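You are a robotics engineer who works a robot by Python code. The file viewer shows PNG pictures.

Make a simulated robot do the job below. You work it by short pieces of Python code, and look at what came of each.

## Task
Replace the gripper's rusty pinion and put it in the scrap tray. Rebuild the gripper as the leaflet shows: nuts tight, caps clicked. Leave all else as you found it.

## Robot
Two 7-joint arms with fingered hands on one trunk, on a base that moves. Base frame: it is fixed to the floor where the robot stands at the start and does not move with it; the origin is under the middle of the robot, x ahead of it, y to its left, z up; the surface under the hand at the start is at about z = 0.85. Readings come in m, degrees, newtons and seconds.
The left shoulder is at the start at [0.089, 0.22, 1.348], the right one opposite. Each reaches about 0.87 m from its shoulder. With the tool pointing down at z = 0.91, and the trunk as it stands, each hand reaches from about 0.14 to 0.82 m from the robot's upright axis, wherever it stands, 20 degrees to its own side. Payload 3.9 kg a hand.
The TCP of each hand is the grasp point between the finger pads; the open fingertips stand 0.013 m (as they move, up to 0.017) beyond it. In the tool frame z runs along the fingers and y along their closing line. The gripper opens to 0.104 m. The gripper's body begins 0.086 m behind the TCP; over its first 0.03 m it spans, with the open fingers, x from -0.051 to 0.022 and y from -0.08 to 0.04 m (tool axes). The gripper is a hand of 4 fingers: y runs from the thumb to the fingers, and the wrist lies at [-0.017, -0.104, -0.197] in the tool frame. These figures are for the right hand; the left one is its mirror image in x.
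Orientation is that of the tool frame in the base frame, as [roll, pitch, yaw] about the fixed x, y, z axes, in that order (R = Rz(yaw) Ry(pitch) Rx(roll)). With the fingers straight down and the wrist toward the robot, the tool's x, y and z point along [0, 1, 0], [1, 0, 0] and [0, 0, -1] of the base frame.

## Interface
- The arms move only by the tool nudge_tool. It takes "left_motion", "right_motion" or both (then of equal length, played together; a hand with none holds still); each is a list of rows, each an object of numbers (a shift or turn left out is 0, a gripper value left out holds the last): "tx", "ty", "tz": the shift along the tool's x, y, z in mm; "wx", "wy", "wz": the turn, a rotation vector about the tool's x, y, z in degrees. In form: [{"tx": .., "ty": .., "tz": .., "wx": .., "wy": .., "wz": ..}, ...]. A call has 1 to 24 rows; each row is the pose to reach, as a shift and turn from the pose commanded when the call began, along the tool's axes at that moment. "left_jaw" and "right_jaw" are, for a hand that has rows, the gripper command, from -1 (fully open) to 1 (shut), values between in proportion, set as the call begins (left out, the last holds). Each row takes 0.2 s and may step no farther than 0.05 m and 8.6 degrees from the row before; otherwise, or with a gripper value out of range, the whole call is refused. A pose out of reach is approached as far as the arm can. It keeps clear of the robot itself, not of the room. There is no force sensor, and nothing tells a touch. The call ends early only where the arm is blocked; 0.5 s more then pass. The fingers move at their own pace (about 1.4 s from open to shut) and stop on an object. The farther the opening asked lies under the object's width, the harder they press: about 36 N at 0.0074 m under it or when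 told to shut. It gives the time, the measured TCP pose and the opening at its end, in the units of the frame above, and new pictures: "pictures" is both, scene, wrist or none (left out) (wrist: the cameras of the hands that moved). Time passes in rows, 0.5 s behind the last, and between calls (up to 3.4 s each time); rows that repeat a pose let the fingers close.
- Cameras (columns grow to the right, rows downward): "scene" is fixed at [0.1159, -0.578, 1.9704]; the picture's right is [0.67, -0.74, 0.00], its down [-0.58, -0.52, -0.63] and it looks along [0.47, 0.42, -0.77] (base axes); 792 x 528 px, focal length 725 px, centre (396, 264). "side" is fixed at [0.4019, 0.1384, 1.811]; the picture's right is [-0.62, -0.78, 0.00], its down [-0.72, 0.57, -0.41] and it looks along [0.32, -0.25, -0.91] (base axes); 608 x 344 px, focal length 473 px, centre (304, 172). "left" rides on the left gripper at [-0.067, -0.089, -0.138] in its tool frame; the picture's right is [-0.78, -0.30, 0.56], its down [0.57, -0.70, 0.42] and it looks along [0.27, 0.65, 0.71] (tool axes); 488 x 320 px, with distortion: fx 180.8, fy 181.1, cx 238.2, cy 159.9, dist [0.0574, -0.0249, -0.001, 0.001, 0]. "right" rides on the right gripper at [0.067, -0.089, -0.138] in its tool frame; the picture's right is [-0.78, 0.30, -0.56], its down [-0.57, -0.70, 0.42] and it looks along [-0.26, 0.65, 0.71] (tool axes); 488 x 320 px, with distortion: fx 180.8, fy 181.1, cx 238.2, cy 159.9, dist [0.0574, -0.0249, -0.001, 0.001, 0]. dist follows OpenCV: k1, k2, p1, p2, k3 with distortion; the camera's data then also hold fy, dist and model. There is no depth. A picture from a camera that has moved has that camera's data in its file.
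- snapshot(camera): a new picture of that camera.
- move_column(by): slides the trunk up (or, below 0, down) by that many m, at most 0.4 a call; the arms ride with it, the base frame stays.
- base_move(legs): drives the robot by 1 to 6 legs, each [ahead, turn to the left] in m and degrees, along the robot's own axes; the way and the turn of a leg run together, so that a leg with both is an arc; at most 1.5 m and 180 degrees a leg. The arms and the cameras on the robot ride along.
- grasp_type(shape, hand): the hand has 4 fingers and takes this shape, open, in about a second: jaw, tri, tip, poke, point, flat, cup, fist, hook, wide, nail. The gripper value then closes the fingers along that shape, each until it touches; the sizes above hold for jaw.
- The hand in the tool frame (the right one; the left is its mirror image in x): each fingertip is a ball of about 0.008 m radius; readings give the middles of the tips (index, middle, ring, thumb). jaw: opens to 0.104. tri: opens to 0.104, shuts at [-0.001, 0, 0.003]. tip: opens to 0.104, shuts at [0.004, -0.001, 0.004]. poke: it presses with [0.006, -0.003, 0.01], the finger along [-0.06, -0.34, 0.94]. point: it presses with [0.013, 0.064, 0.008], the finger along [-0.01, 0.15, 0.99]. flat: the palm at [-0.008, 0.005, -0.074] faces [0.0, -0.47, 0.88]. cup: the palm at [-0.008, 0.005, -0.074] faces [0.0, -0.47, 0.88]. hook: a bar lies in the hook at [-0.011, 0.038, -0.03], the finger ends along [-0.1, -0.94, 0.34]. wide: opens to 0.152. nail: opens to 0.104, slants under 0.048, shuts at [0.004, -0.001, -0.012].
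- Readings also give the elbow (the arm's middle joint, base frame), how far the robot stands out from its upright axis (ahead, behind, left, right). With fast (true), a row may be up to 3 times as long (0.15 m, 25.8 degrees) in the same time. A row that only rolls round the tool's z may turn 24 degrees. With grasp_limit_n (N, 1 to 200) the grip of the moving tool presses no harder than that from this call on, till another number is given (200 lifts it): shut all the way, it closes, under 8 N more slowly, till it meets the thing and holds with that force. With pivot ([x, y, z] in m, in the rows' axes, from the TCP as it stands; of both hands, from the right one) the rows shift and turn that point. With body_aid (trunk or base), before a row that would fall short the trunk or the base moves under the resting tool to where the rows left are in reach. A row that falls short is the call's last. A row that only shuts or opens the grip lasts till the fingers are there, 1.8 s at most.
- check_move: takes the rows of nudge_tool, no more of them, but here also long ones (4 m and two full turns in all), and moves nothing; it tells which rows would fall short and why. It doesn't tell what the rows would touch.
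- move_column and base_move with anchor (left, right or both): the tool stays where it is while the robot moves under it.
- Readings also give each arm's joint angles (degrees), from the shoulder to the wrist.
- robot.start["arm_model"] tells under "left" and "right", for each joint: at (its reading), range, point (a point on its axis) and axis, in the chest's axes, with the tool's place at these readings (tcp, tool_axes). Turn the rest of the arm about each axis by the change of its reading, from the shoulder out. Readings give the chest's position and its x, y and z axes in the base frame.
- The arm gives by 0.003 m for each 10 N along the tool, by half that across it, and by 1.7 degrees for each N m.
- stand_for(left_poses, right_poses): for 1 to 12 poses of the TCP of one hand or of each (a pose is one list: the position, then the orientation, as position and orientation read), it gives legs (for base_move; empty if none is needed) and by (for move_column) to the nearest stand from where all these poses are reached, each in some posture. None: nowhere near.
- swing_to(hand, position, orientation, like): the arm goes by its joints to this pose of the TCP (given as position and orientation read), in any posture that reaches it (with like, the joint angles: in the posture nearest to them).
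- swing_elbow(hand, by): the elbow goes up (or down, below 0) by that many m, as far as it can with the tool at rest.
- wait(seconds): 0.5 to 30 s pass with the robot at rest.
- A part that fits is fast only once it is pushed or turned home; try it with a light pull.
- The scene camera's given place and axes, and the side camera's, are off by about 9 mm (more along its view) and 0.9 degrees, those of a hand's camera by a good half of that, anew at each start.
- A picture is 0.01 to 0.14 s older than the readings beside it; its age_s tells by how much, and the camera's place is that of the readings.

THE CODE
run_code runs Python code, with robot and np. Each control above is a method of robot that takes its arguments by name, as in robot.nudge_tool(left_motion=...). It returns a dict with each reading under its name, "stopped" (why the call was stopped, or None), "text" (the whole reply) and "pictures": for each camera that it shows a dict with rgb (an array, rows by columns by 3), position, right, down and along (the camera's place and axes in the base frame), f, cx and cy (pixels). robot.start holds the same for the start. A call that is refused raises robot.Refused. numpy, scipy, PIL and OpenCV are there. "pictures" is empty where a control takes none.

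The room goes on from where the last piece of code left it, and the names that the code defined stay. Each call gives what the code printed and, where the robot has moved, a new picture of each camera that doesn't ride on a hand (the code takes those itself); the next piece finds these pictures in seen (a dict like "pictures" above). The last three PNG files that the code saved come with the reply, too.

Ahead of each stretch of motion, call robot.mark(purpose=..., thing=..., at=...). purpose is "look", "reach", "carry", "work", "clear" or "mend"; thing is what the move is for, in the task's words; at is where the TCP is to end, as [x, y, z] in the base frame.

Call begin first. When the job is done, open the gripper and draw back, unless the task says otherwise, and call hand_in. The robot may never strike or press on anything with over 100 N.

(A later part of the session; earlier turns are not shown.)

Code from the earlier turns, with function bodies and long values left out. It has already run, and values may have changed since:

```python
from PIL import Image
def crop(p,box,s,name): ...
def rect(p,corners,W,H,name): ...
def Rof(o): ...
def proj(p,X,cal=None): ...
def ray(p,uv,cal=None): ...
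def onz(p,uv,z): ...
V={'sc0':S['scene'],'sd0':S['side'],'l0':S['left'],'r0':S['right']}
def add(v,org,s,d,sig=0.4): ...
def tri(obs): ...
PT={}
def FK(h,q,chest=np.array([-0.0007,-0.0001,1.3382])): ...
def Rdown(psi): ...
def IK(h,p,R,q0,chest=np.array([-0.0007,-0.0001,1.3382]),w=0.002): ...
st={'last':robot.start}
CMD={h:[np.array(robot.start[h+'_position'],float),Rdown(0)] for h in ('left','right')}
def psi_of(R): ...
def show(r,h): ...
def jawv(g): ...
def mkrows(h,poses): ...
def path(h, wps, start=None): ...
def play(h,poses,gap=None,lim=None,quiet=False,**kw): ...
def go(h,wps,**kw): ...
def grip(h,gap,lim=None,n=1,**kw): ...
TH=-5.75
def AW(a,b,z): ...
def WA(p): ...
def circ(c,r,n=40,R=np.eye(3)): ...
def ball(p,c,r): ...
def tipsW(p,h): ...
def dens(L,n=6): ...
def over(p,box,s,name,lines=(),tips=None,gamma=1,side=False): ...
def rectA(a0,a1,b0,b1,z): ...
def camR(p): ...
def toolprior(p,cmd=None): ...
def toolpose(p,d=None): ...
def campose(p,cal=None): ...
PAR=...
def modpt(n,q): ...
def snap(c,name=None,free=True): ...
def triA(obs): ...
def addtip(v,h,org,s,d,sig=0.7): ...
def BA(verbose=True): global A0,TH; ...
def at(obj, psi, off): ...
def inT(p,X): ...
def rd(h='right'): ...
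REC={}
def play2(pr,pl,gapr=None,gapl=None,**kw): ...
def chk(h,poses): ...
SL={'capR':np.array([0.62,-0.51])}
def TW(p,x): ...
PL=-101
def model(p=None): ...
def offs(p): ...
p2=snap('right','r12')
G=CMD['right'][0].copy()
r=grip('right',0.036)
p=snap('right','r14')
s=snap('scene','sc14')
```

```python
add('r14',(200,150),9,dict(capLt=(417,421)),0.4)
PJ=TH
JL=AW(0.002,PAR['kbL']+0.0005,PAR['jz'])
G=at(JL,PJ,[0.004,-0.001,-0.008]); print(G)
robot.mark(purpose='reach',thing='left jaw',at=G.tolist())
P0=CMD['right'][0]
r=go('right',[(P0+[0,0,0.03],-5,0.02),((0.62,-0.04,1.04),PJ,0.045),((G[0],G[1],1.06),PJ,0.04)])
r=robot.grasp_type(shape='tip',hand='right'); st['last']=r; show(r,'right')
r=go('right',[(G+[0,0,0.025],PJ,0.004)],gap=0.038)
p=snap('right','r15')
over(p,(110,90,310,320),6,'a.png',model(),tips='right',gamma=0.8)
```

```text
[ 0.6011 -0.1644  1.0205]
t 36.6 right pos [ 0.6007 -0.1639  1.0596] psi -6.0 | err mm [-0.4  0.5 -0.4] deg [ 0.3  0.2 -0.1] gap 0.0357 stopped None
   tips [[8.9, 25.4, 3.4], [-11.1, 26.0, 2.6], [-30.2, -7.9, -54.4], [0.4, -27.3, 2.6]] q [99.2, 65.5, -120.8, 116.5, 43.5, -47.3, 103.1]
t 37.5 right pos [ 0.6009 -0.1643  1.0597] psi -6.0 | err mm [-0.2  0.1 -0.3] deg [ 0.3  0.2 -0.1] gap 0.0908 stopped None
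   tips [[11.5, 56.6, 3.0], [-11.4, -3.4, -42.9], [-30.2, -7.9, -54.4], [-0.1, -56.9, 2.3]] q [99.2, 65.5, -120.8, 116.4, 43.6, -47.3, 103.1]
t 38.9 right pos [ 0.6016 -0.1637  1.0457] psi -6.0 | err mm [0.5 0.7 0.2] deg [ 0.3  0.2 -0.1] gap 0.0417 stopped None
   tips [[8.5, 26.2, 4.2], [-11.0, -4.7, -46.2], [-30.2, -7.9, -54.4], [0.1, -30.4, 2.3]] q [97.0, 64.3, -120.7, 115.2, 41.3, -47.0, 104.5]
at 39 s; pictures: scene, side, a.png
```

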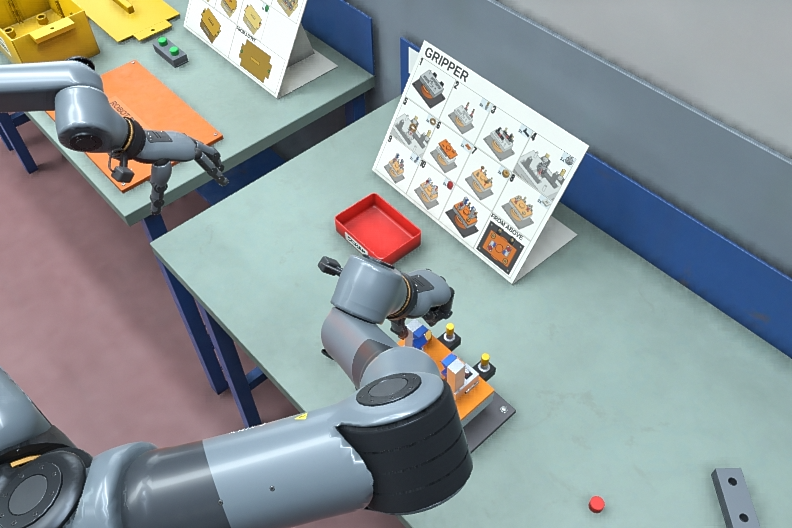

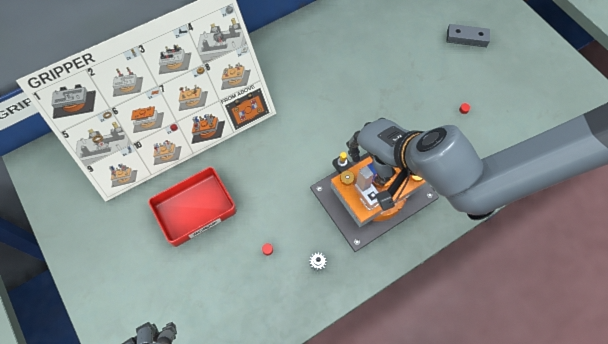

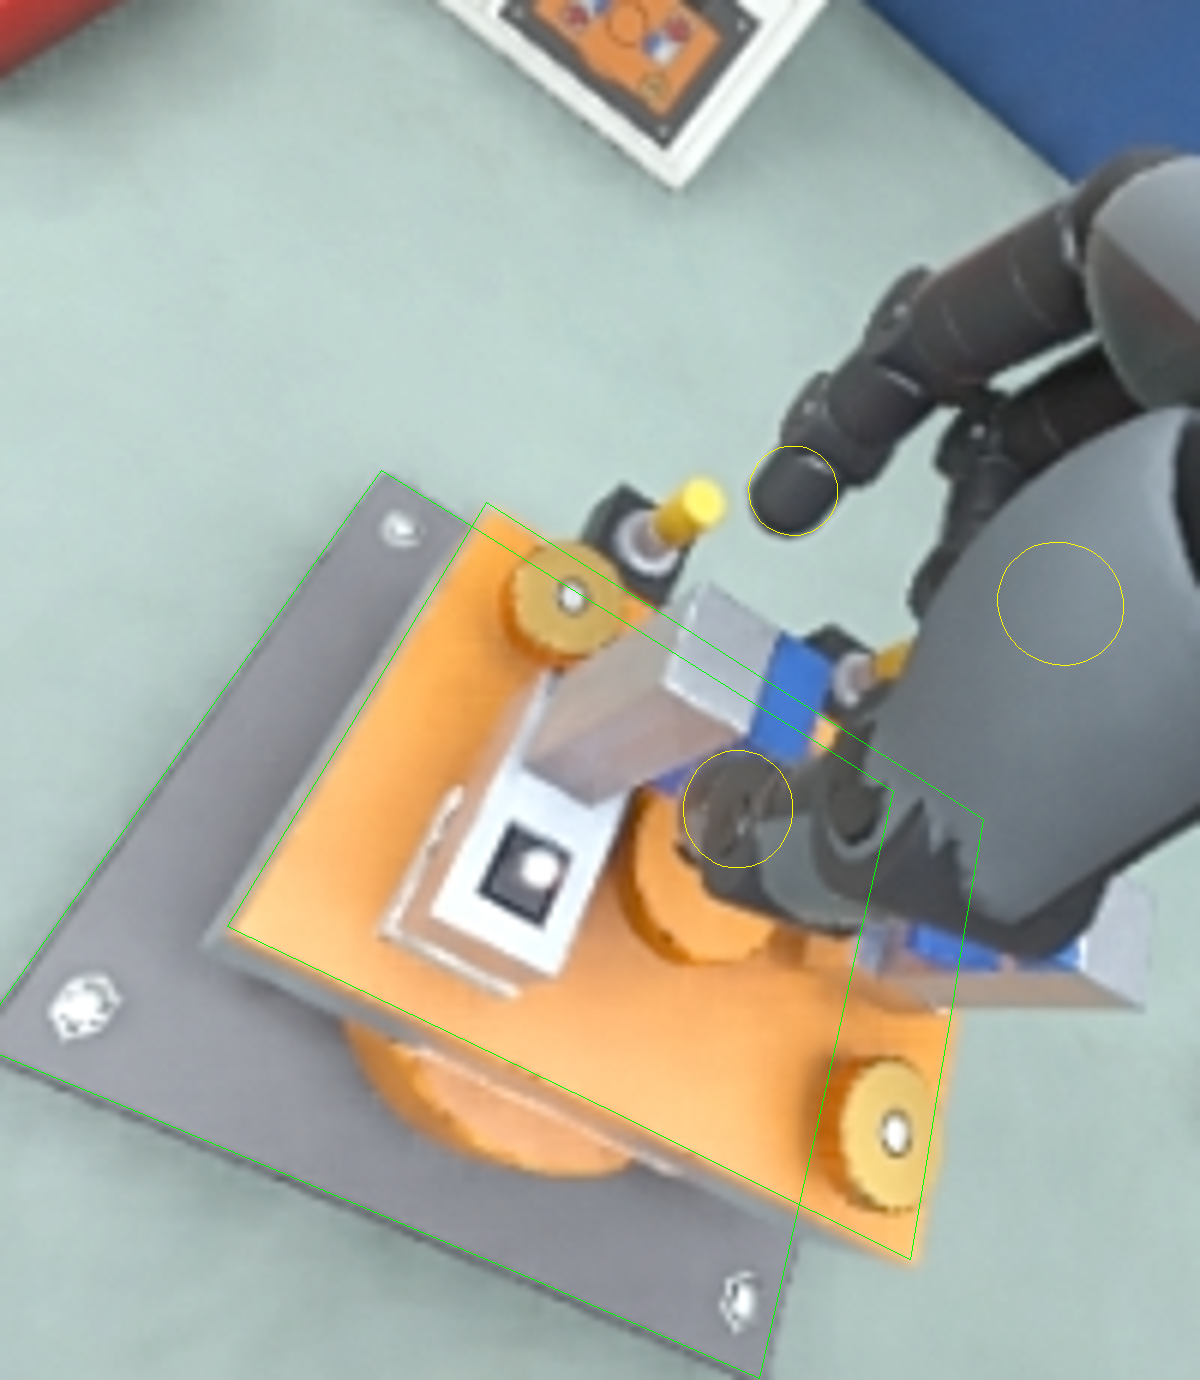

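```python
add('r15',(110,90),6,dict(bFL=(382,471),tFL=(400,528),tNL=(84,1006),tNR=(739,1301),bNR=(761,1378),cFL=(487,502),cNL=(226,927),cNR=(915,1262),nutL=(572,597),nutR=(895,1133),sL=(704,501),lfBR=(677,190)),0.4)
BA(False); print(' '.join('%s=%.1f'%(k,v*1000) for k,v in PAR.items()),V['r15']['d'])
def pxA(v,org,s,xy,z): return np.round(WA(onz(V[v] if isinstance(v,str) else v,np.array(org)+np.array(xy)/s,z))*1000,1)
for xy in[(706,583),(783,632),(665,686),(749,732)]: print(pxA('r15',(110,90),6,xy,PAR['jz']))
for xy in[(430,912),(556,974),(516,818),(574,846),(546,928),(473,893)]: print('foot',pxA('r15',(110,90),6,xy,PAR['kz']-0.013))
print('pin',pxA('r15',(110,90),6,(538,868),PAR['kz']-0.004))
```

```text
x0=593.6 y0=-205.9 th=-102.7 ba=84.0 bb=109.1 bz=857.4 ta=70.1 tb=95.0 tz=859.5 ca=52.0 cb=85.0 cz=940.9 na=34.2 nb=60.1 nz=957.8 ka=27.5 kbL=45.5 kbR=45.6 kz=984.3 ja0=-8.6 ja1=12.5 jo=10.0 ji=-7.5 jp=-19.0 jz=1028.7 sa=76.7 sb=39.9 sz=959.8 bo=5.0 [ 0.0002  0.0002 -0.0001  0.0001 -0.0001  0.0002]
[  11.8   55.8 1028.7]
[  12.1   38.5 1028.7]
[  -8.9   55.6 1028.7]
[  -8.    38.5 1028.7]
foot [-41.1  59.7 971.3]
foot [-40.7  32.7 971.3]
foot [-20.   52.6 971.3]
foot [-19.3  39.3 971.3]
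foot [-34.6  38.1 971.3]
foot [-35.1  53.9 971.3]
pin [-28.6  47.3 980.3]
at 39 s; pictures: none, as the robot has not moved
```

```python
PJ=TH-12
G=at(AW(0.0018,0.046,PAR['jz']),PJ,[0.0042,-0.0005,-0.0068]); G[:2]-=0.5*offs(V['r15'])[:2]; print(G)
r=go('right',[(G+[0,0,0.012],PJ,0.008),(G,PJ,0.006)])
p0=snap('right','r16')
r=grip('right',0,lim=10)
p=snap('right','r17',free=False)
over(p0,(150,150,290,290),6.5,'a.png',model(),tips='right',gamma=0.7,side=True)
over(p,(150,150,290,290),6.5,'b.png',model(),tips='right',gamma=0.7,side=True)
```

```text
[ 0.5991 -0.1649  1.0219]
t 40.2 right pos [ 0.6001 -0.1648  1.0207] psi -17.8 | err mm [ 1.   0.1 -1.2] deg [0.1 0.1 0.1] gap 0.0385 stopped None
   tips [[8.5, 26.2, 4.2], [-11.0, -4.7, -46.2], [-30.2, -7.9, -54.4], [-0.3, -28.0, 2.9]] q [94.7, 59.6, -120.1, 113.4, 42.1, -55.2, 116.1]
t 41.9 right pos [ 0.5999 -0.1644  1.0209] psi -17.8 | err mm [ 0.8  0.5 -1. ] deg [0.1 0.1 0.1] gap 0.0179 stopped None
   tips [[7.7, 14.5, 3.5], [-12.0, -3.8, -50.9], [-29.1, -7.3, -58.3], [-0.1, -18.5, 3.5]] q [94.7, 59.5, -120.1, 113.4, 42.1, -55.2, 116.2]
at 42 s; pictures: scene, side, a.png, b.png
```

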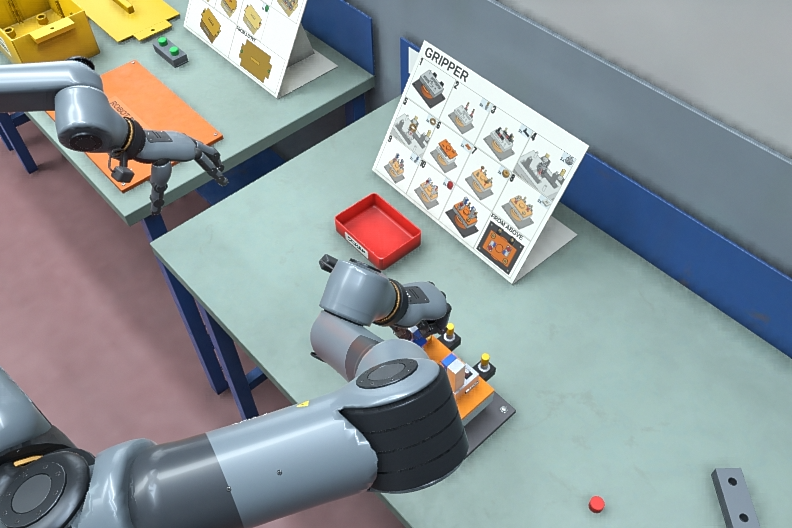

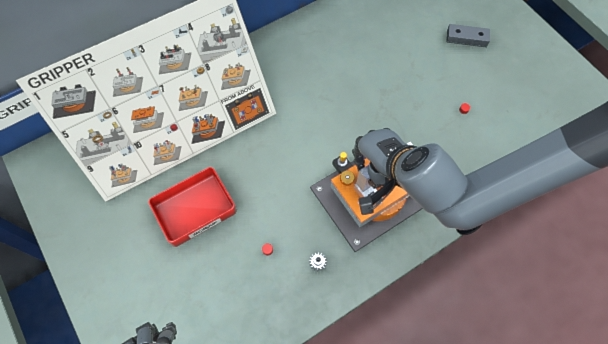

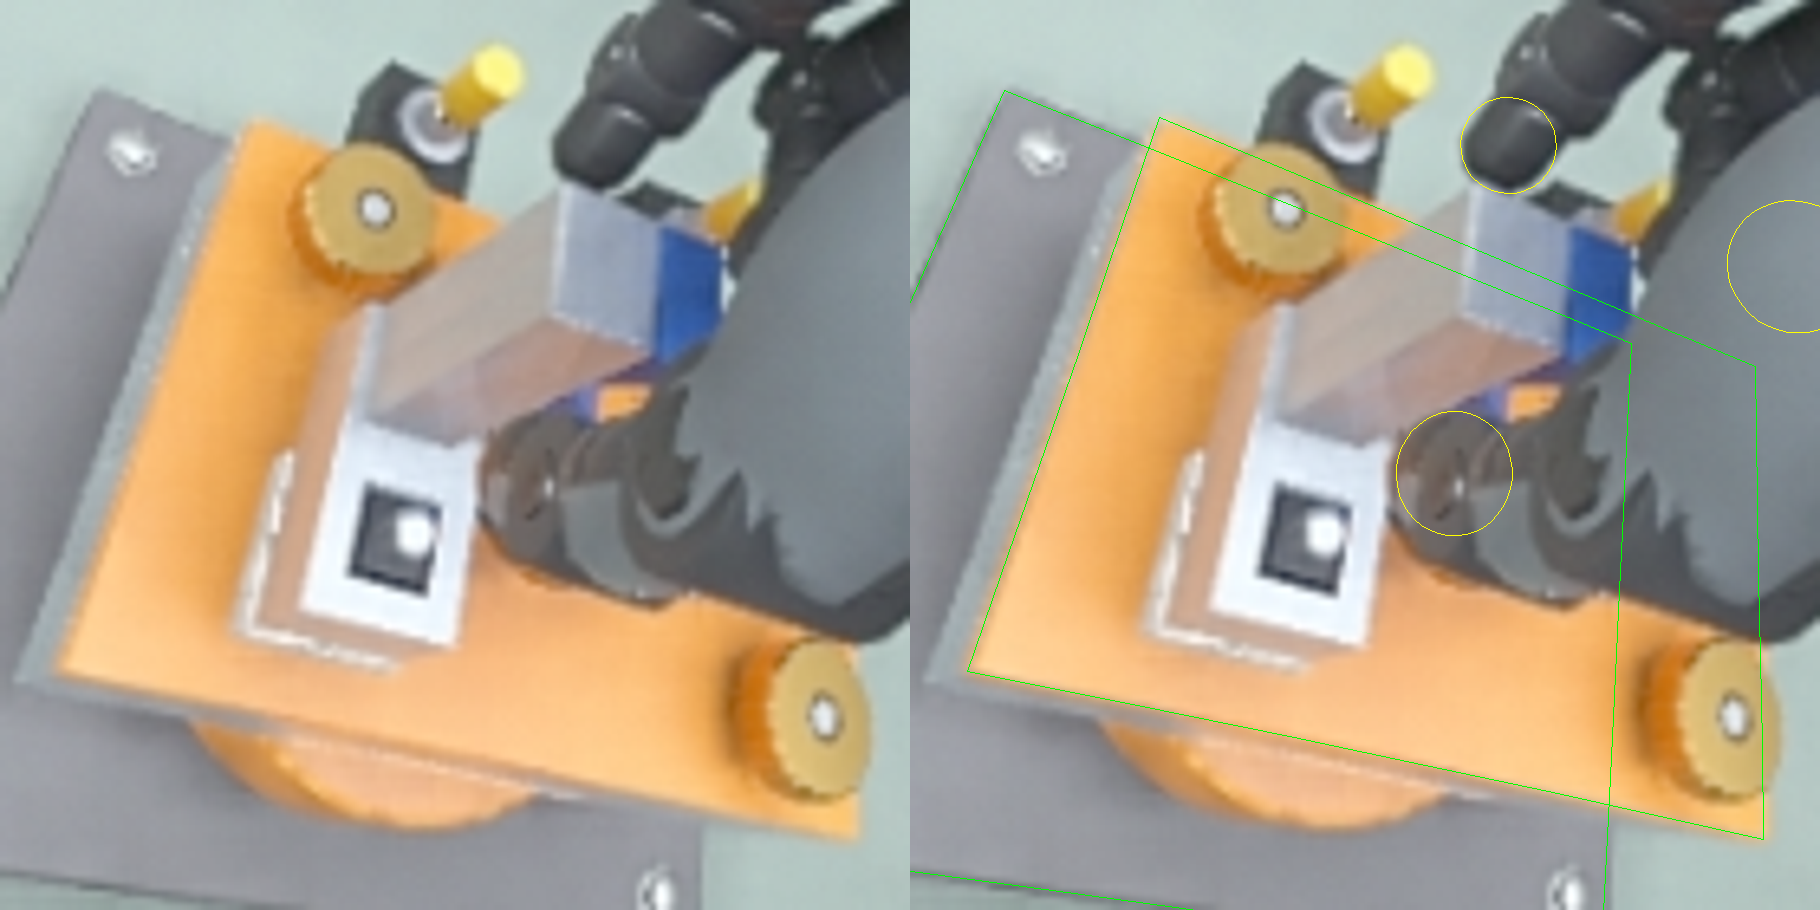

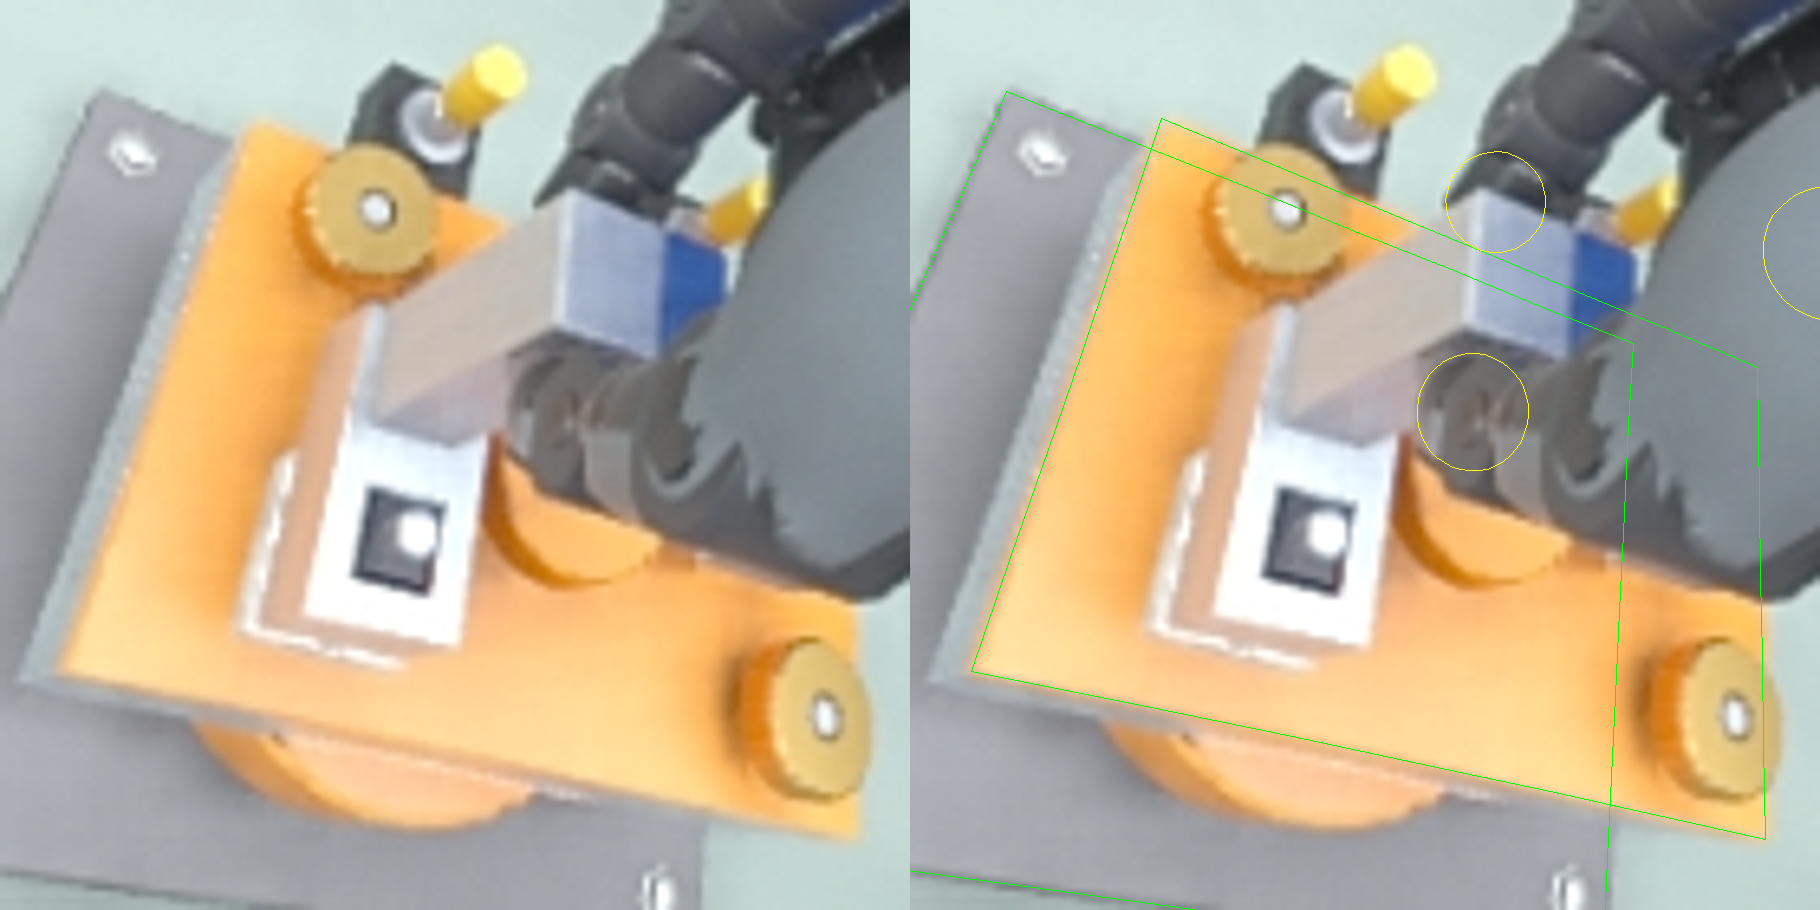

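```python
REC['jawL_on']=(CMD['right'][0].copy(),CMD['right'][1].copy())
G=CMD['right'][0].copy()
robot.mark(purpose='work',thing='left jaw',at=(G+[0,0,0.036]).tolist())
r=go('right',[(G+[0,0,0.021],None,0.003),(G+[0,0,0.036],None,0.005)])
p=snap('right','r18')
over(p,(130,150,290,310),5.7,'a.png',model(),tips='right',gamma=0.9,side=True)
d=snap('side','sd18'); crop(d,(310,120,450,250),8,'b.png')
```

```text
t 44.2 right pos [ 0.5989 -0.165   1.0576] psi -17.8 | err mm [-0.2 -0.1 -0.3] deg [0.1 0.1 0.1] gap 0.0176 stopped None
   tips [[7.7, 14.5, 3.5], [-10.9, -2.6, -56.9], [-29.9, -5.2, -63.6], [-1.4, -18.4, 3.4]] q [98.1, 62.7, -118.3, 116.5, 46.6, -57.0, 112.3]
at 44 s; pictures: scene, side, a.png, b.png
```

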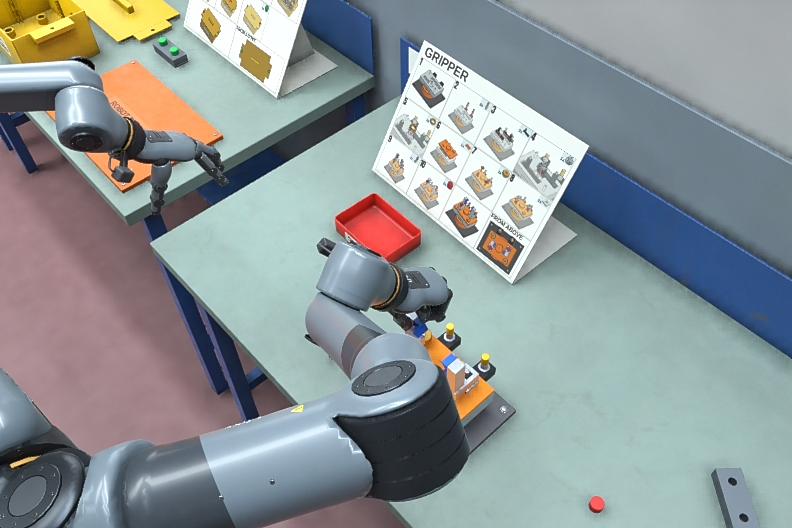

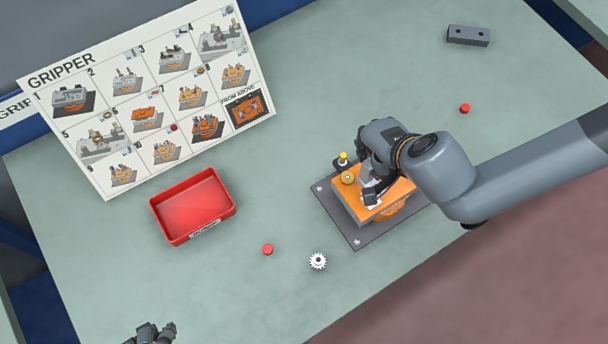

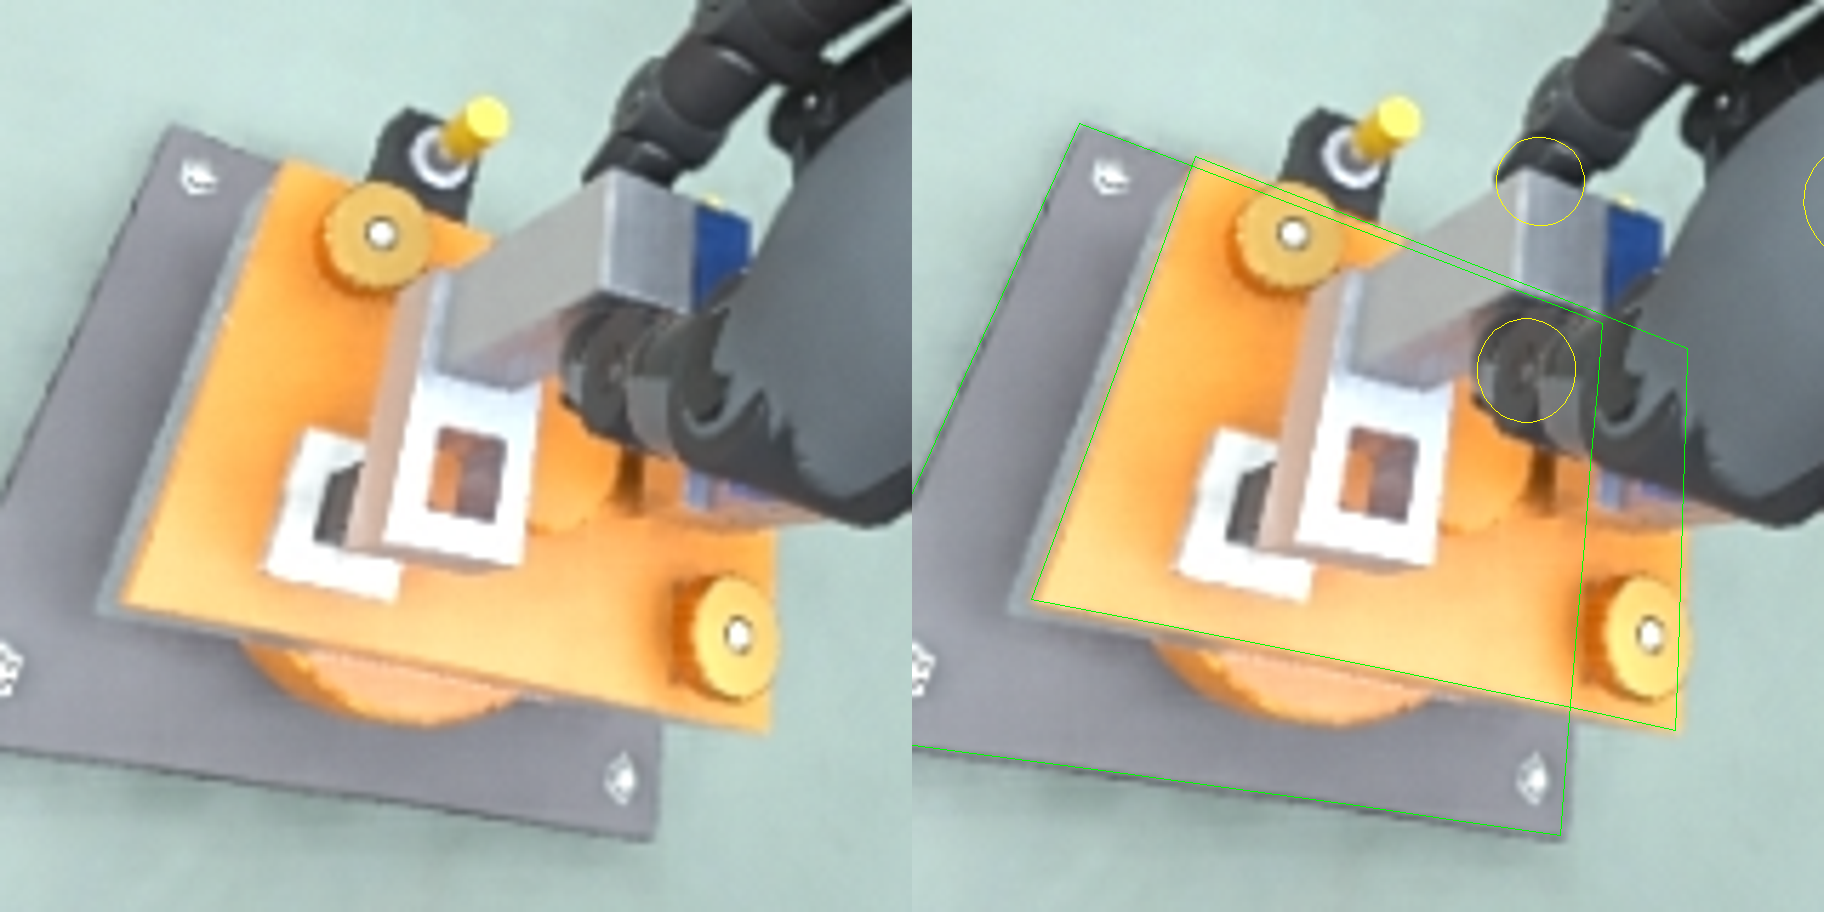

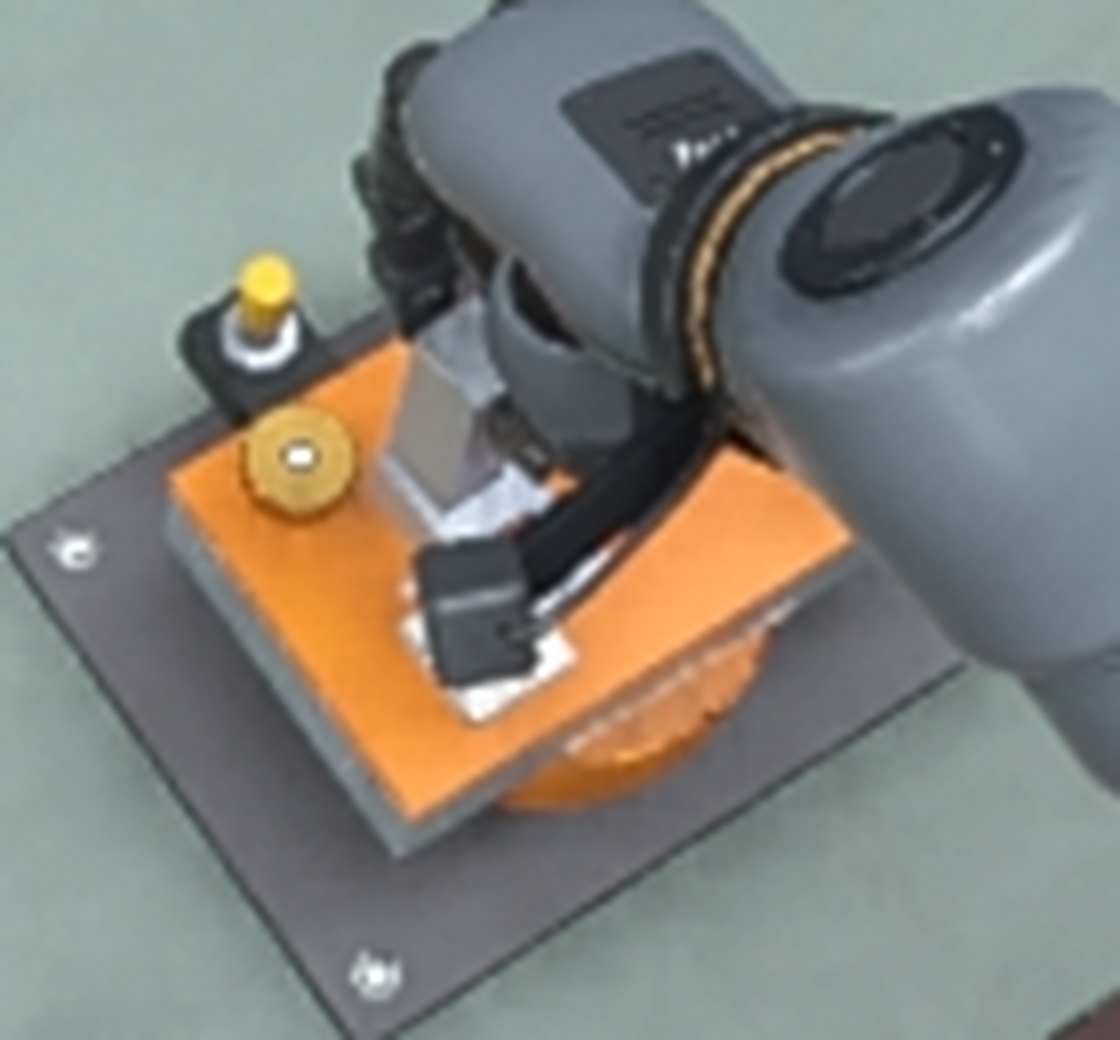

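```python
def vdrop(v,org,s,xy,top):
    C,d=ray(V[v] if isinstance(v,str) else v,np.array(org)+np.array(xy)/s); t=np.dot(top[:2]-C[:2],d[:2])/np.dot(d[:2],d[:2]); return C+t*d
zt=PAR['kz']-0.013+0.036
top=onz(V['r18'],np.array([130,150])+np.array([383,541])/5.7,zt); b=vdrop('r18',(130,150),5.7,(347,546),top); print(top,b,top[2]-b[2])
SL['jawL']=np.array([0.715,-0.035])
G=CMD['right'][0].copy()
zj=G[2]-b[2]+0.851; print(zj)
robot.mark(purpose='carry',thing='left jaw',at=[*SL['jawL'],float(zj)])
r=go('right',[(G+[0.004,0.01,0.006],None,0.012),((0.68,-0.065,1.05),None,0.03),((0.71,-0.04,0.99),None,0.03),((*SL['jawL'],zj+0.012),None,0.022),((*SL['jawL'],zj+0.003),None,0.005)])
p=snap('right','r19')
over(p,(150,150,290,290),6.5,'a.png',[],tips='right',gamma=0.9,side=True)
```

```text
[ 0.5582 -0.144   1.0073] [ 0.5589 -0.1438  0.9903] 0.016994287903532745
0.9186493959279924
t 47.3 right pos [ 0.7169 -0.0349  0.9207] psi -17.7 | err mm [ 1.9  0.1 -0.9] deg [-0.1  0.1  0.2] gap 0.0177 stopped None
   tips [[7.7, 14.5, 3.5], [-10.9, -2.6, -56.9], [-29.6, -4.6, -64.4], [1.1, -18.0, 3.3]] q [81.3, 17.7, -115.4, 58.5, 57.6, -47.5, 104.1]
at 47 s; pictures: scene, side, a.png
```

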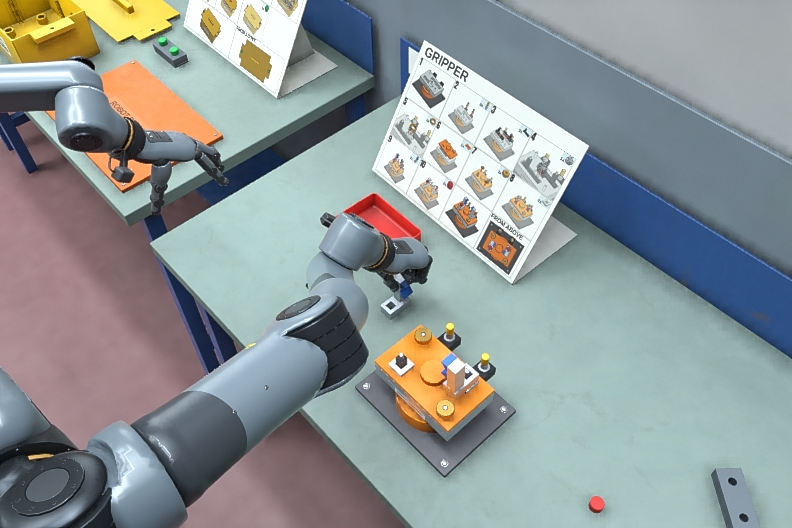

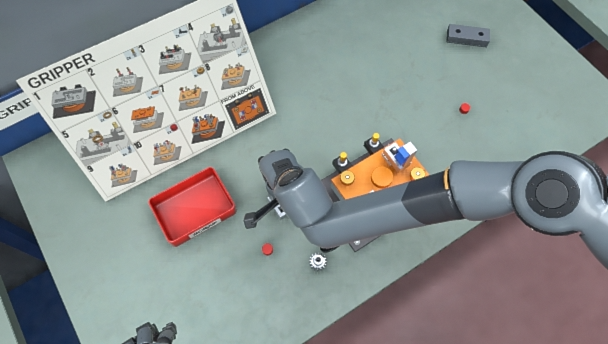

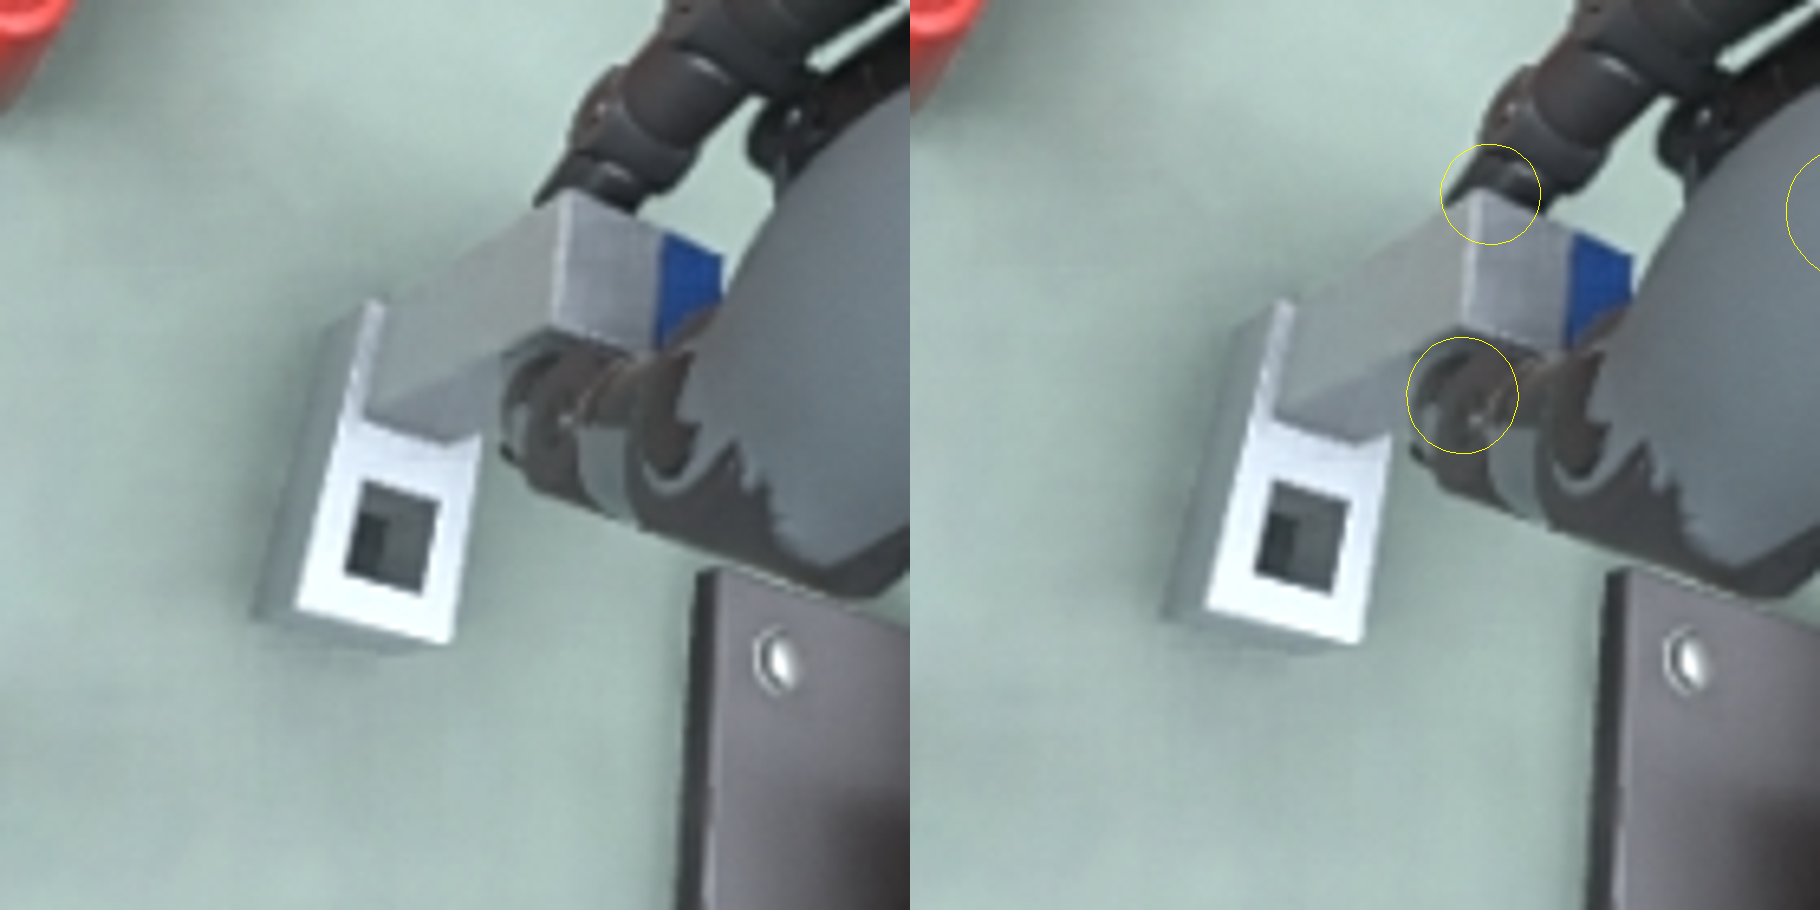

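```python
r=go('right',[((*SL['jawL'],zj+0.001),None,0.002)])
p=snap('right','r20',free=False)
robot.mark(purpose='clear',thing='left jaw',at=[*SL['jawL'],0.96])
r=grip('right',0.038)
REC['jawL_tab']=(CMD['right'][0].copy(),CMD['right'][1].copy())
p2=snap('right','r21')
def pair(ps,box,s,name,gamma=0.9):
    ims=[Image.fromarray((255*(p['rgb']/255.)**gamma).astype(np.uint8)).crop(box) for p in ps]; w,h=int(ims[0].width*s),int(ims[0].height*s)
    o=Image.new('RGB',(w*len(ims),h))
    for i,im in enumerate(ims): o.paste(im.resize((w,h),Image.BICUBIC),(w*i,0))
    o.save(name)
pair([V['r19'],p,p2],(180,160,270,260),7,'a.png')
s=snap('scene','sc21'); d=snap('side','sd21'); crop(s,(370,315,470,395),12,'b.png')
```

```text
t 48.0 right pos [ 0.7146 -0.0353  0.9213] psi -17.8 | err mm [-0.4 -0.3  1.7] deg [ 0.1 -0.1  0.1] gap 0.0177 stopped None
   tips [[7.7, 14.5, 3.5], [-10.9, -2.6, -56.9], [-29.6, -4.6, -64.4], [1.1, -18.0, 3.3]] q [81.2, 17.5, -115.3, 58.2, 57.4, -47.4, 104.3]
t 49.6 right pos [ 0.7147 -0.0339  0.92  ] psi -17.7 | err mm [-0.3  1.1  0.4] deg [0.  0.  0.2] gap 0.0387 stopped None
   tips [[8.2, 26.3, 3.5], [-10.9, -3.5, -45.8], [-29.3, -7.0, -54.7], [0.0, -27.8, 2.6]] q [81.1, 17.4, -115.4, 58.1, 57.5, -47.4, 104.2]
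at 50 s; pictures: scene, side, a.png, b.png
```

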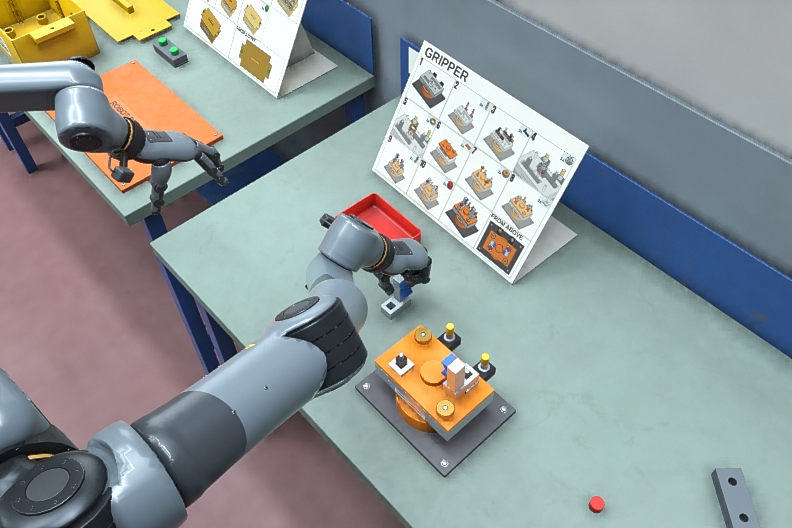

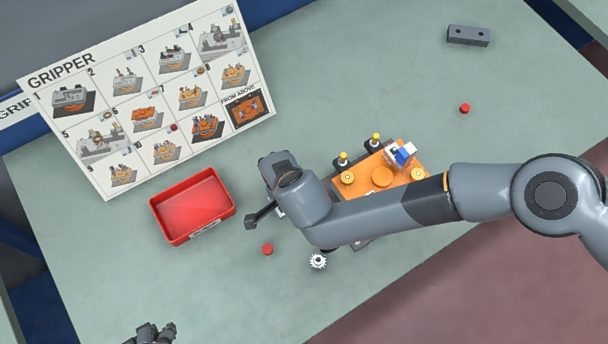

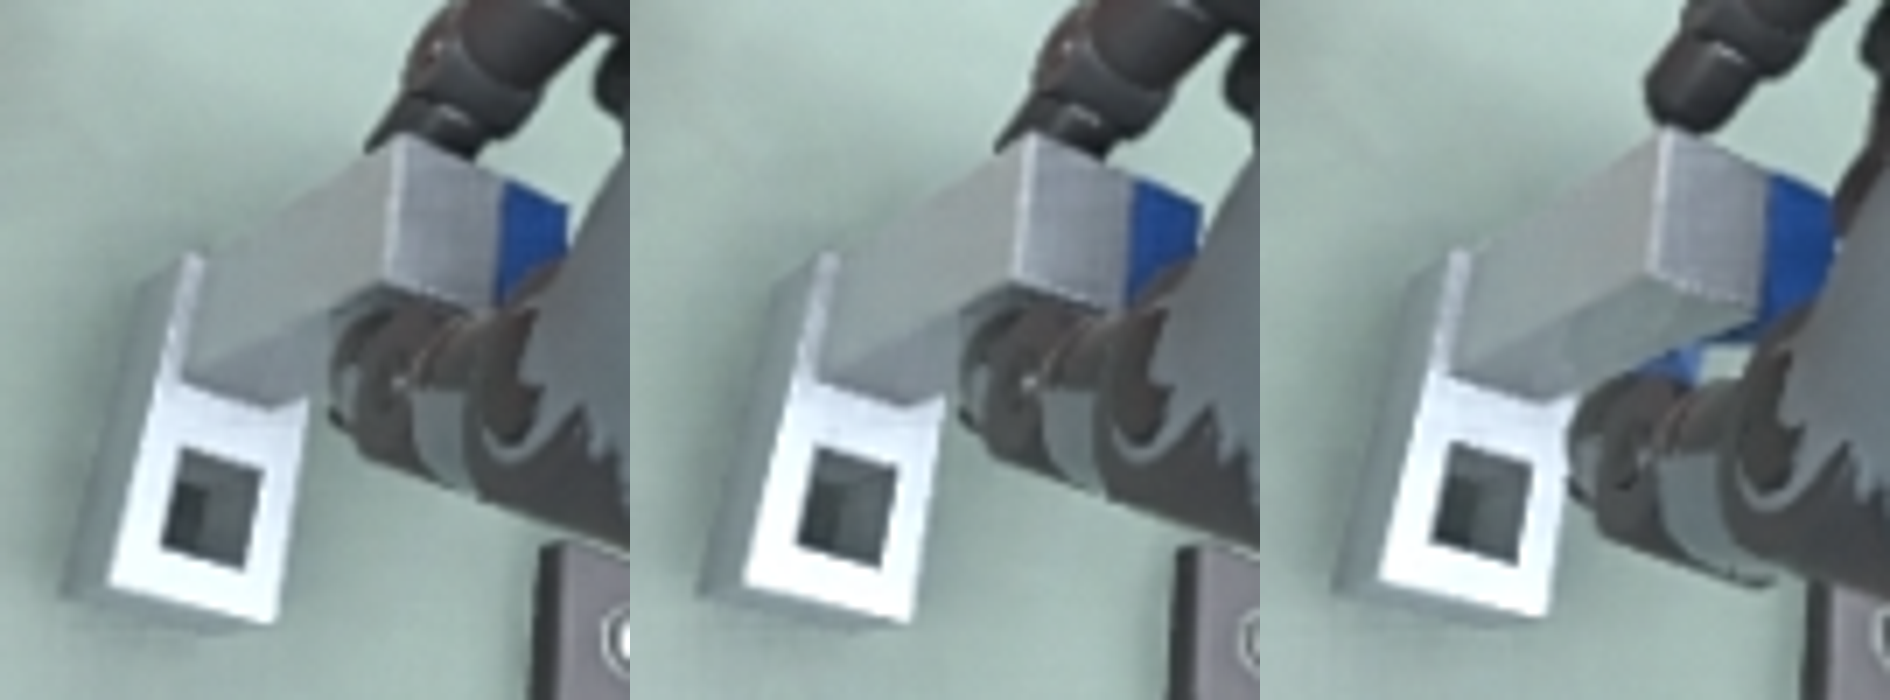

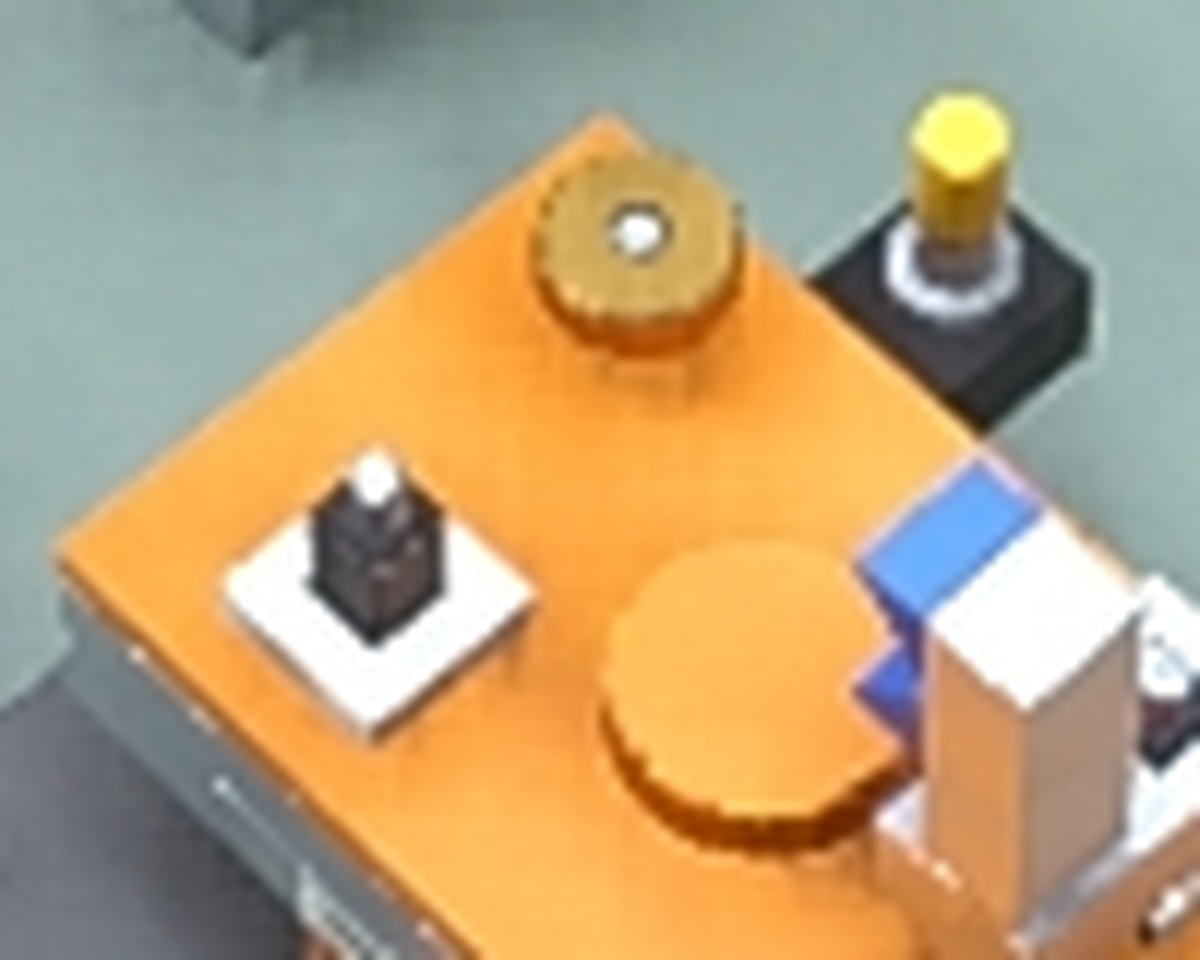

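```python
G=at(AW(-0.0018,-0.046,PAR['jz']),PJ,[0.0042,-0.0005,-0.0068]); print(G)
robot.mark(purpose='reach',thing='right jaw',at=G.tolist())
P0=CMD['right'][0]
r=go('right',[(P0+[0,0,0.03],PJ,0.015),((0.69,-0.08,1.02),PJ,0.045),((0.63,-0.20,1.06),PJ,0.045),(G+[0,0,0.027],PJ,0.03)])
p=snap('right','r22')
over(p,(110,110,310,320),6.5,'a.png',model(),tips='right',gamma=0.9)
```

```text
[ 0.5863 -0.2556  1.0219]
t 52.4 right pos [ 0.586  -0.2562  1.0492] psi -17.7 | err mm [-0.3 -0.6  0.3] deg [0.  0.  0.2] gap 0.039 stopped None
   tips [[8.2, 26.3, 3.5], [-10.9, -3.5, -45.8], [-29.3, -7.0, -54.7], [0.0, -27.8, 2.6]] q [96.7, 76.0, -124.0, 119.1, 39.5, -49.3, 107.5]
at 52 s; pictures: scene, side, a.png
```

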